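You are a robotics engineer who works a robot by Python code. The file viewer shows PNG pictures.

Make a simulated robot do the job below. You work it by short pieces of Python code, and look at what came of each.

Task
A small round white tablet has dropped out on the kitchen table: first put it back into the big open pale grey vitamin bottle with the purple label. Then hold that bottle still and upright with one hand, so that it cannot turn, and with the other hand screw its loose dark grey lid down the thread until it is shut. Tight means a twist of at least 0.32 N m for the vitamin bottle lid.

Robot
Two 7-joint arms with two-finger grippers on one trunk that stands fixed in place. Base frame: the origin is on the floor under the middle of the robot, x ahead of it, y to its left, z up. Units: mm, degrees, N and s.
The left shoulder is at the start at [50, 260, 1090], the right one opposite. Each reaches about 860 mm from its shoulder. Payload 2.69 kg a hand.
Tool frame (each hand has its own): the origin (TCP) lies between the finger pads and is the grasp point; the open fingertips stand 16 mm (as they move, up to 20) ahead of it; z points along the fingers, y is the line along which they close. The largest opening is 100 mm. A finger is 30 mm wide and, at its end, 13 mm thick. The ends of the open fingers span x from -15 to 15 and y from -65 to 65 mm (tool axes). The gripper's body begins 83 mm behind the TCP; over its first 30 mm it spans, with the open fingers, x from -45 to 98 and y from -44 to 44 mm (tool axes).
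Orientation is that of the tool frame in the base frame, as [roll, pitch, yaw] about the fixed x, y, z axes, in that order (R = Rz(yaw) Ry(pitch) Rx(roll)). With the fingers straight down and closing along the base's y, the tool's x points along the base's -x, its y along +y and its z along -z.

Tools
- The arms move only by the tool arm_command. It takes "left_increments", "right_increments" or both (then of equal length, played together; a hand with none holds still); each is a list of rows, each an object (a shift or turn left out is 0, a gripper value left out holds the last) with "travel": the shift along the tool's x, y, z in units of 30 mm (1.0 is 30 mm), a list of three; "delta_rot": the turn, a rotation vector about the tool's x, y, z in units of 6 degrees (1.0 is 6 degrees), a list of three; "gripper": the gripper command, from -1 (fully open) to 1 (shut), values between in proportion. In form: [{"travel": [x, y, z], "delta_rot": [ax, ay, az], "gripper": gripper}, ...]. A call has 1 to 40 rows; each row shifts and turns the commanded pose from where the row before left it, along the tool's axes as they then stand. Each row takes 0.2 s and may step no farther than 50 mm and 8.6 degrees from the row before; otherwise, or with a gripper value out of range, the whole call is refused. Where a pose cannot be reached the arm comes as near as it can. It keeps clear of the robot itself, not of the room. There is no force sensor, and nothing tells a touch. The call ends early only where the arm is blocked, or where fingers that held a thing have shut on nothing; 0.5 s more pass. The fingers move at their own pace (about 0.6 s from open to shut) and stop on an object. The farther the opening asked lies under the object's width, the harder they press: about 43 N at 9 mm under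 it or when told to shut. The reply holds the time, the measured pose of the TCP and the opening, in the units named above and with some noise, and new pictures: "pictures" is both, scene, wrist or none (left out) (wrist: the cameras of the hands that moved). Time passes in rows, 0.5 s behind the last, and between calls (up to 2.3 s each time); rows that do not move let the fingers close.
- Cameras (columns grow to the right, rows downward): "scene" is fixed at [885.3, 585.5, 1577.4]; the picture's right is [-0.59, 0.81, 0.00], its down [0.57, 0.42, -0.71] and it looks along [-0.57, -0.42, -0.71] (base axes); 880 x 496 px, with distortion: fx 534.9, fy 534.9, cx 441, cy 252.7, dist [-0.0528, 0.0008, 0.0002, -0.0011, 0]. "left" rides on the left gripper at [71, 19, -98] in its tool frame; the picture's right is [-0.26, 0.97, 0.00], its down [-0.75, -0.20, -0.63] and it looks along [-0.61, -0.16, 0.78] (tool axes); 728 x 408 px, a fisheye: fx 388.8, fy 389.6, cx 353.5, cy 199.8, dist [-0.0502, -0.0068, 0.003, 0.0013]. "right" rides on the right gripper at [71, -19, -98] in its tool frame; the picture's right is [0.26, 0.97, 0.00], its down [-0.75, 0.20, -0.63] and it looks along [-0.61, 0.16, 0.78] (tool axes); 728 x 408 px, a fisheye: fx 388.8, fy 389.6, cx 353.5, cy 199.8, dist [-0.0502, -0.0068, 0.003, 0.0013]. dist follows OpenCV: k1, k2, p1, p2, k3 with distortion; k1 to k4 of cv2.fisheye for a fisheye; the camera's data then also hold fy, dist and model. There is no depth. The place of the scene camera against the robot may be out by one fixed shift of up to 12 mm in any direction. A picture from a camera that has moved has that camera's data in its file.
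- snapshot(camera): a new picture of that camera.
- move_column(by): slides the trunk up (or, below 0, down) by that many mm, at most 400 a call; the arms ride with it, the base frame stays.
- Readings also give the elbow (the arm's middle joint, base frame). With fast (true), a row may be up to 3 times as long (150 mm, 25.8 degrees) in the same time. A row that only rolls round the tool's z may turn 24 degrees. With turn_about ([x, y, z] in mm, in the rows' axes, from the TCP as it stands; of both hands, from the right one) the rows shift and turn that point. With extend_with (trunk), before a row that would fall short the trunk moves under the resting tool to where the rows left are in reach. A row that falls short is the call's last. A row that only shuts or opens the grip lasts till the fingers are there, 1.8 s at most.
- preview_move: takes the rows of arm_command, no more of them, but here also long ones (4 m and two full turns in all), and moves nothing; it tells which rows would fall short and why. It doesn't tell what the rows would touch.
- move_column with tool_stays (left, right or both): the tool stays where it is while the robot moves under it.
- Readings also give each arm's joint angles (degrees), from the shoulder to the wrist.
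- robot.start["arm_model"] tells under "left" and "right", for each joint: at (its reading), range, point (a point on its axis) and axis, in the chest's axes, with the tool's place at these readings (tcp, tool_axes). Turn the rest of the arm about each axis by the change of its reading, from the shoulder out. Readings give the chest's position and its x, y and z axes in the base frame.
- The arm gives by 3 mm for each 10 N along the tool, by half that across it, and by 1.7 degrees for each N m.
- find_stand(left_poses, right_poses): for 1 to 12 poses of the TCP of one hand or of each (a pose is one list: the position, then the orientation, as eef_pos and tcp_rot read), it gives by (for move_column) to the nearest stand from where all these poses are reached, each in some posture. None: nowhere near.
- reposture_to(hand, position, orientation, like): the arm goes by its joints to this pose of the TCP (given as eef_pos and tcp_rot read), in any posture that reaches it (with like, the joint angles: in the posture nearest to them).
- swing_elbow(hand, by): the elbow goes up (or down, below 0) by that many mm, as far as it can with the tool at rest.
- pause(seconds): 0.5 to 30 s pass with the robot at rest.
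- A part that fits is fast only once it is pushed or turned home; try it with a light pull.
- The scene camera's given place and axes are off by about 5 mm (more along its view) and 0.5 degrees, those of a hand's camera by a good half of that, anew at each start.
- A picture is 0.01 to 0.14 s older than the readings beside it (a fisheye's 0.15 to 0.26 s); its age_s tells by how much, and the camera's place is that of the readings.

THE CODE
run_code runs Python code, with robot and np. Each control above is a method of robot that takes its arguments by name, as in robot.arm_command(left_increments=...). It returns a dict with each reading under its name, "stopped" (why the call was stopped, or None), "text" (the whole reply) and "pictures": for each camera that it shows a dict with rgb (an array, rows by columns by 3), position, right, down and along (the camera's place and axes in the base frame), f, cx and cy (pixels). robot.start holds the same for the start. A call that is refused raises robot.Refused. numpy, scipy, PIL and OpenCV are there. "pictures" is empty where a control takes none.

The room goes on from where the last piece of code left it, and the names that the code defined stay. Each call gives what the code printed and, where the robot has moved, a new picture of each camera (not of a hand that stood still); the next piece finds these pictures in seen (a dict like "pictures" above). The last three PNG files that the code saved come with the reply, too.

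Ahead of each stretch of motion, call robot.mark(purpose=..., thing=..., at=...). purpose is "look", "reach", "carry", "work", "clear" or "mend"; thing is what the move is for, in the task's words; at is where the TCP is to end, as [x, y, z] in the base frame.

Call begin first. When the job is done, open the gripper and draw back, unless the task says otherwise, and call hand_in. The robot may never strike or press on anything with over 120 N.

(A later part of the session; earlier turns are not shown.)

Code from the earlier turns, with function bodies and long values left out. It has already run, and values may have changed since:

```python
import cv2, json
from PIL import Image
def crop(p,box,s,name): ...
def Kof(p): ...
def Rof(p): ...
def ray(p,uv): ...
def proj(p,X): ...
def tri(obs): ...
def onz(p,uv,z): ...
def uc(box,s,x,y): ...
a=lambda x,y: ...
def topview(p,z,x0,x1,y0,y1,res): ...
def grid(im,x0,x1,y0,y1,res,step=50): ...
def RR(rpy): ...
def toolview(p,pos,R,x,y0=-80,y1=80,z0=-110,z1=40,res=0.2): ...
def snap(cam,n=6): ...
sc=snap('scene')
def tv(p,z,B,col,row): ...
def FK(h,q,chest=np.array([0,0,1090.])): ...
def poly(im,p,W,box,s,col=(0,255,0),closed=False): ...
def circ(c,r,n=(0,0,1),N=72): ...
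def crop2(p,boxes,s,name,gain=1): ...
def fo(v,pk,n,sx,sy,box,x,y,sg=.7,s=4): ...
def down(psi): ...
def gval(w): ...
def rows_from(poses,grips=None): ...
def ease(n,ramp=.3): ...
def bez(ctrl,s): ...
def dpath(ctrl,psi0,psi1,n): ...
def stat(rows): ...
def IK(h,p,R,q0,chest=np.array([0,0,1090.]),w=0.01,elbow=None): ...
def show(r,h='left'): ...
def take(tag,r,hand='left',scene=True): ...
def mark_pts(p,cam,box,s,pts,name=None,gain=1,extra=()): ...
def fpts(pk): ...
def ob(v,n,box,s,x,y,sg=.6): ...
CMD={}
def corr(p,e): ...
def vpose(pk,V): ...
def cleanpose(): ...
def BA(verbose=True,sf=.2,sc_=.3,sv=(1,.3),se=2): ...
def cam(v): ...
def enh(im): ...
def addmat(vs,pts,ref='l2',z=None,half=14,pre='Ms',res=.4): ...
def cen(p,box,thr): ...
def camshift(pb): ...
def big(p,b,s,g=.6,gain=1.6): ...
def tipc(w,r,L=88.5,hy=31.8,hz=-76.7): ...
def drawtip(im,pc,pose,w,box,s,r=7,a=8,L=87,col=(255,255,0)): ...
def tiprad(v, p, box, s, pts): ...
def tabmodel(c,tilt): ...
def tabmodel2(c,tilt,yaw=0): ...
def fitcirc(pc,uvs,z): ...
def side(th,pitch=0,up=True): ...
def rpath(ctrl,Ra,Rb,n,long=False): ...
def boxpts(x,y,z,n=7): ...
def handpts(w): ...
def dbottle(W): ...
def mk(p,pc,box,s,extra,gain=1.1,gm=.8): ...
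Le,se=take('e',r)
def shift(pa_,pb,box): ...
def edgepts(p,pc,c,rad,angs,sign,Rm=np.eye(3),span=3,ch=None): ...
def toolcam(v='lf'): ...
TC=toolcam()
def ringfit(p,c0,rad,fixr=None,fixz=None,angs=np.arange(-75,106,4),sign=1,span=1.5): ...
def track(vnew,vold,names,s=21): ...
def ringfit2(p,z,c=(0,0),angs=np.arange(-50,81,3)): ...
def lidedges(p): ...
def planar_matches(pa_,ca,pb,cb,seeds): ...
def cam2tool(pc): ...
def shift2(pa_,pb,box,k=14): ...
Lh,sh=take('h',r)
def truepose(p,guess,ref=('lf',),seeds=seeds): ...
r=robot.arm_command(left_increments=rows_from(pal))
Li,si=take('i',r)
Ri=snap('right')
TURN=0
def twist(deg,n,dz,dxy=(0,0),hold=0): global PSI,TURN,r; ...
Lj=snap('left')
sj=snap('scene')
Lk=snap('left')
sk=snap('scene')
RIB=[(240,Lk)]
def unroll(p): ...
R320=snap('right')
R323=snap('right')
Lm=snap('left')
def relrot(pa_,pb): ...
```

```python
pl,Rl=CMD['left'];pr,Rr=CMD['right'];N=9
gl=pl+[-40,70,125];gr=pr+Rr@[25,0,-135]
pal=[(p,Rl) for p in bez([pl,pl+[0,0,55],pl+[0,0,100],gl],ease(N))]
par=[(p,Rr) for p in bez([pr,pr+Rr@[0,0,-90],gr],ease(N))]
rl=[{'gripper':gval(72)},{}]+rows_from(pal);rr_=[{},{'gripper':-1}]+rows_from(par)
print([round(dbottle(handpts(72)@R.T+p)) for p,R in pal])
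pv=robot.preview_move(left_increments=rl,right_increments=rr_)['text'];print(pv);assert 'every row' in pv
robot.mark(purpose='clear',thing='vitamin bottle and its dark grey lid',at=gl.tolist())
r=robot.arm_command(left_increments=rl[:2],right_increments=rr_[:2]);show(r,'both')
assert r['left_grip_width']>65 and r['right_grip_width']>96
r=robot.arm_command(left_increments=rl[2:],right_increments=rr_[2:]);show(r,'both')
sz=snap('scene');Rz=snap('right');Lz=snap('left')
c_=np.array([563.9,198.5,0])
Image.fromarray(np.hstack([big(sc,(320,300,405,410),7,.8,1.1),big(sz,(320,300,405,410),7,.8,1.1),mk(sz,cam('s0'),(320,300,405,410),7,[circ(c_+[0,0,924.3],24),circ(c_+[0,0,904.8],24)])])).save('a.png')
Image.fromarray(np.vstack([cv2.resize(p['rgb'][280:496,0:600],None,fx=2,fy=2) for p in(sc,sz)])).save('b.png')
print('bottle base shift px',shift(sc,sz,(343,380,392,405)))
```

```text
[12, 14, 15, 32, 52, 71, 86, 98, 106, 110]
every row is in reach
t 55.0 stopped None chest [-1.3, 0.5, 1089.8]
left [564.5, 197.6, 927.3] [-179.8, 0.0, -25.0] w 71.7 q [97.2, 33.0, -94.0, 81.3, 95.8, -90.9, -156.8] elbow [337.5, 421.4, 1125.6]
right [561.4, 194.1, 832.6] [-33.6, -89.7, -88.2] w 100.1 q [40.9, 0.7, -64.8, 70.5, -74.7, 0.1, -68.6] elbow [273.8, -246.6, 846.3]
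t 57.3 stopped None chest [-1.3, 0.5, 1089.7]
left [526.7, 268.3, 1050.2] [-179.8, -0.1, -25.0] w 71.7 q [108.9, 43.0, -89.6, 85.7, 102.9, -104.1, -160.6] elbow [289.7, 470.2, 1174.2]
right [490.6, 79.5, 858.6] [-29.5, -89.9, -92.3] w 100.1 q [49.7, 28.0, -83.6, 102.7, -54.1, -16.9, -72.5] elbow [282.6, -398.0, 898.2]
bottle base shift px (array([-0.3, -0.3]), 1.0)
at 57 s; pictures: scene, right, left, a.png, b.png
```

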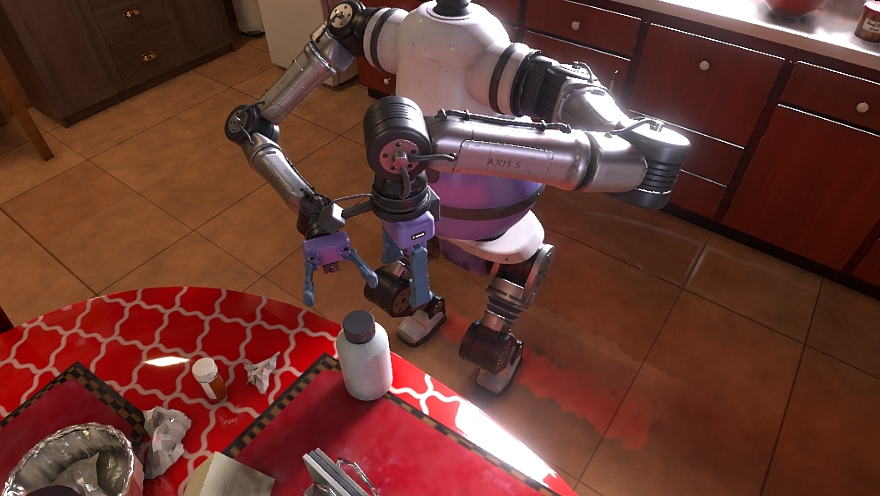

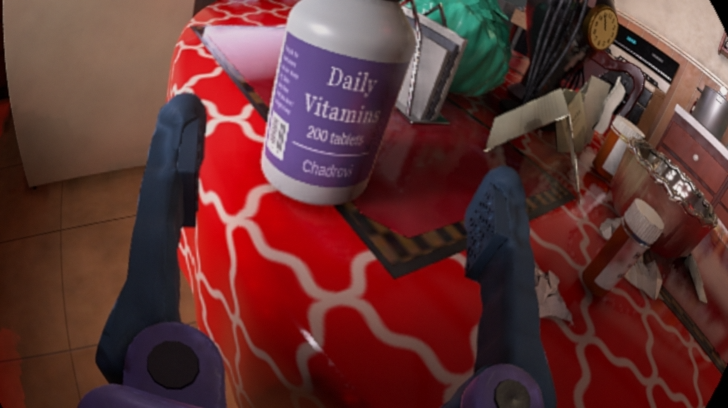

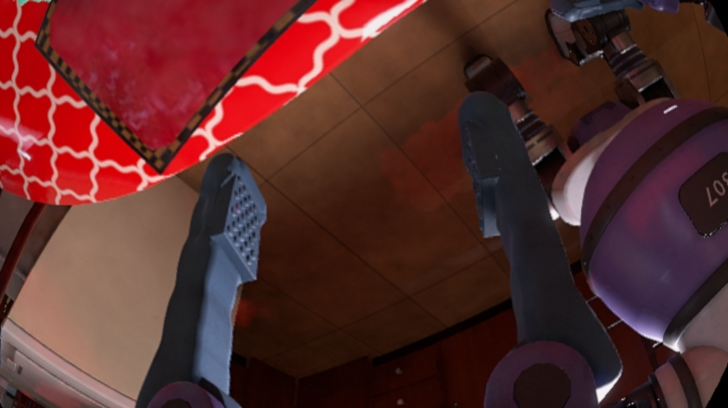

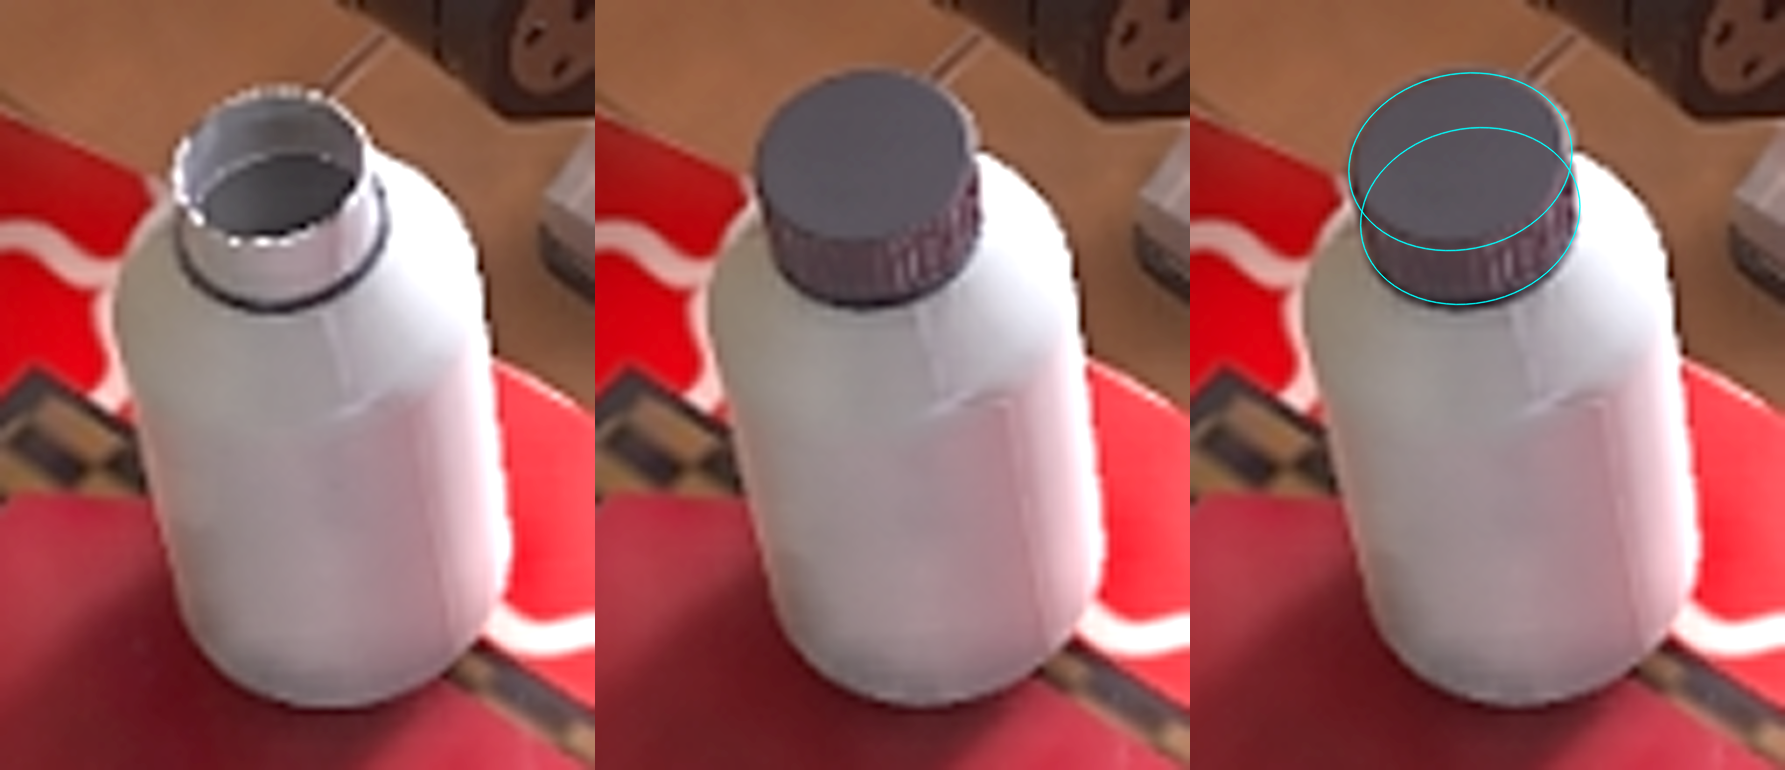

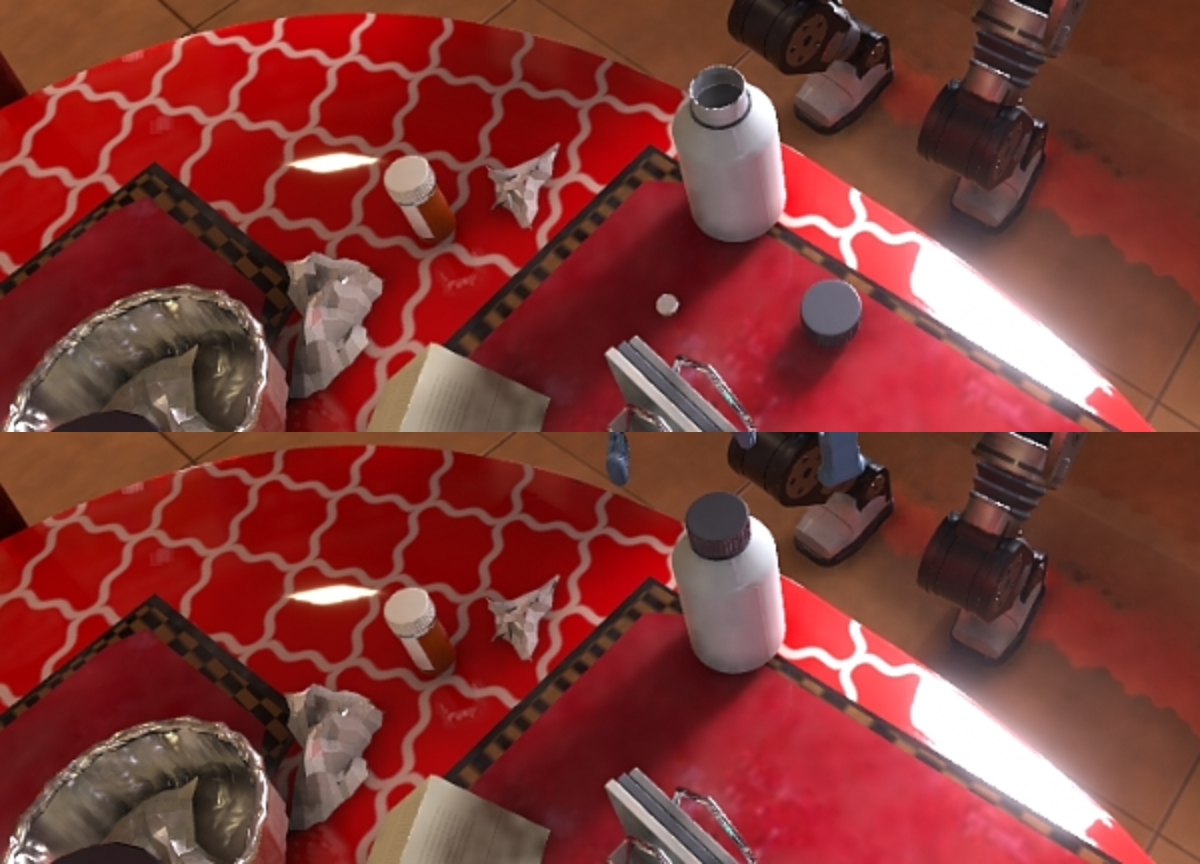

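Request:
hand_in()

```text
Handed in.
```

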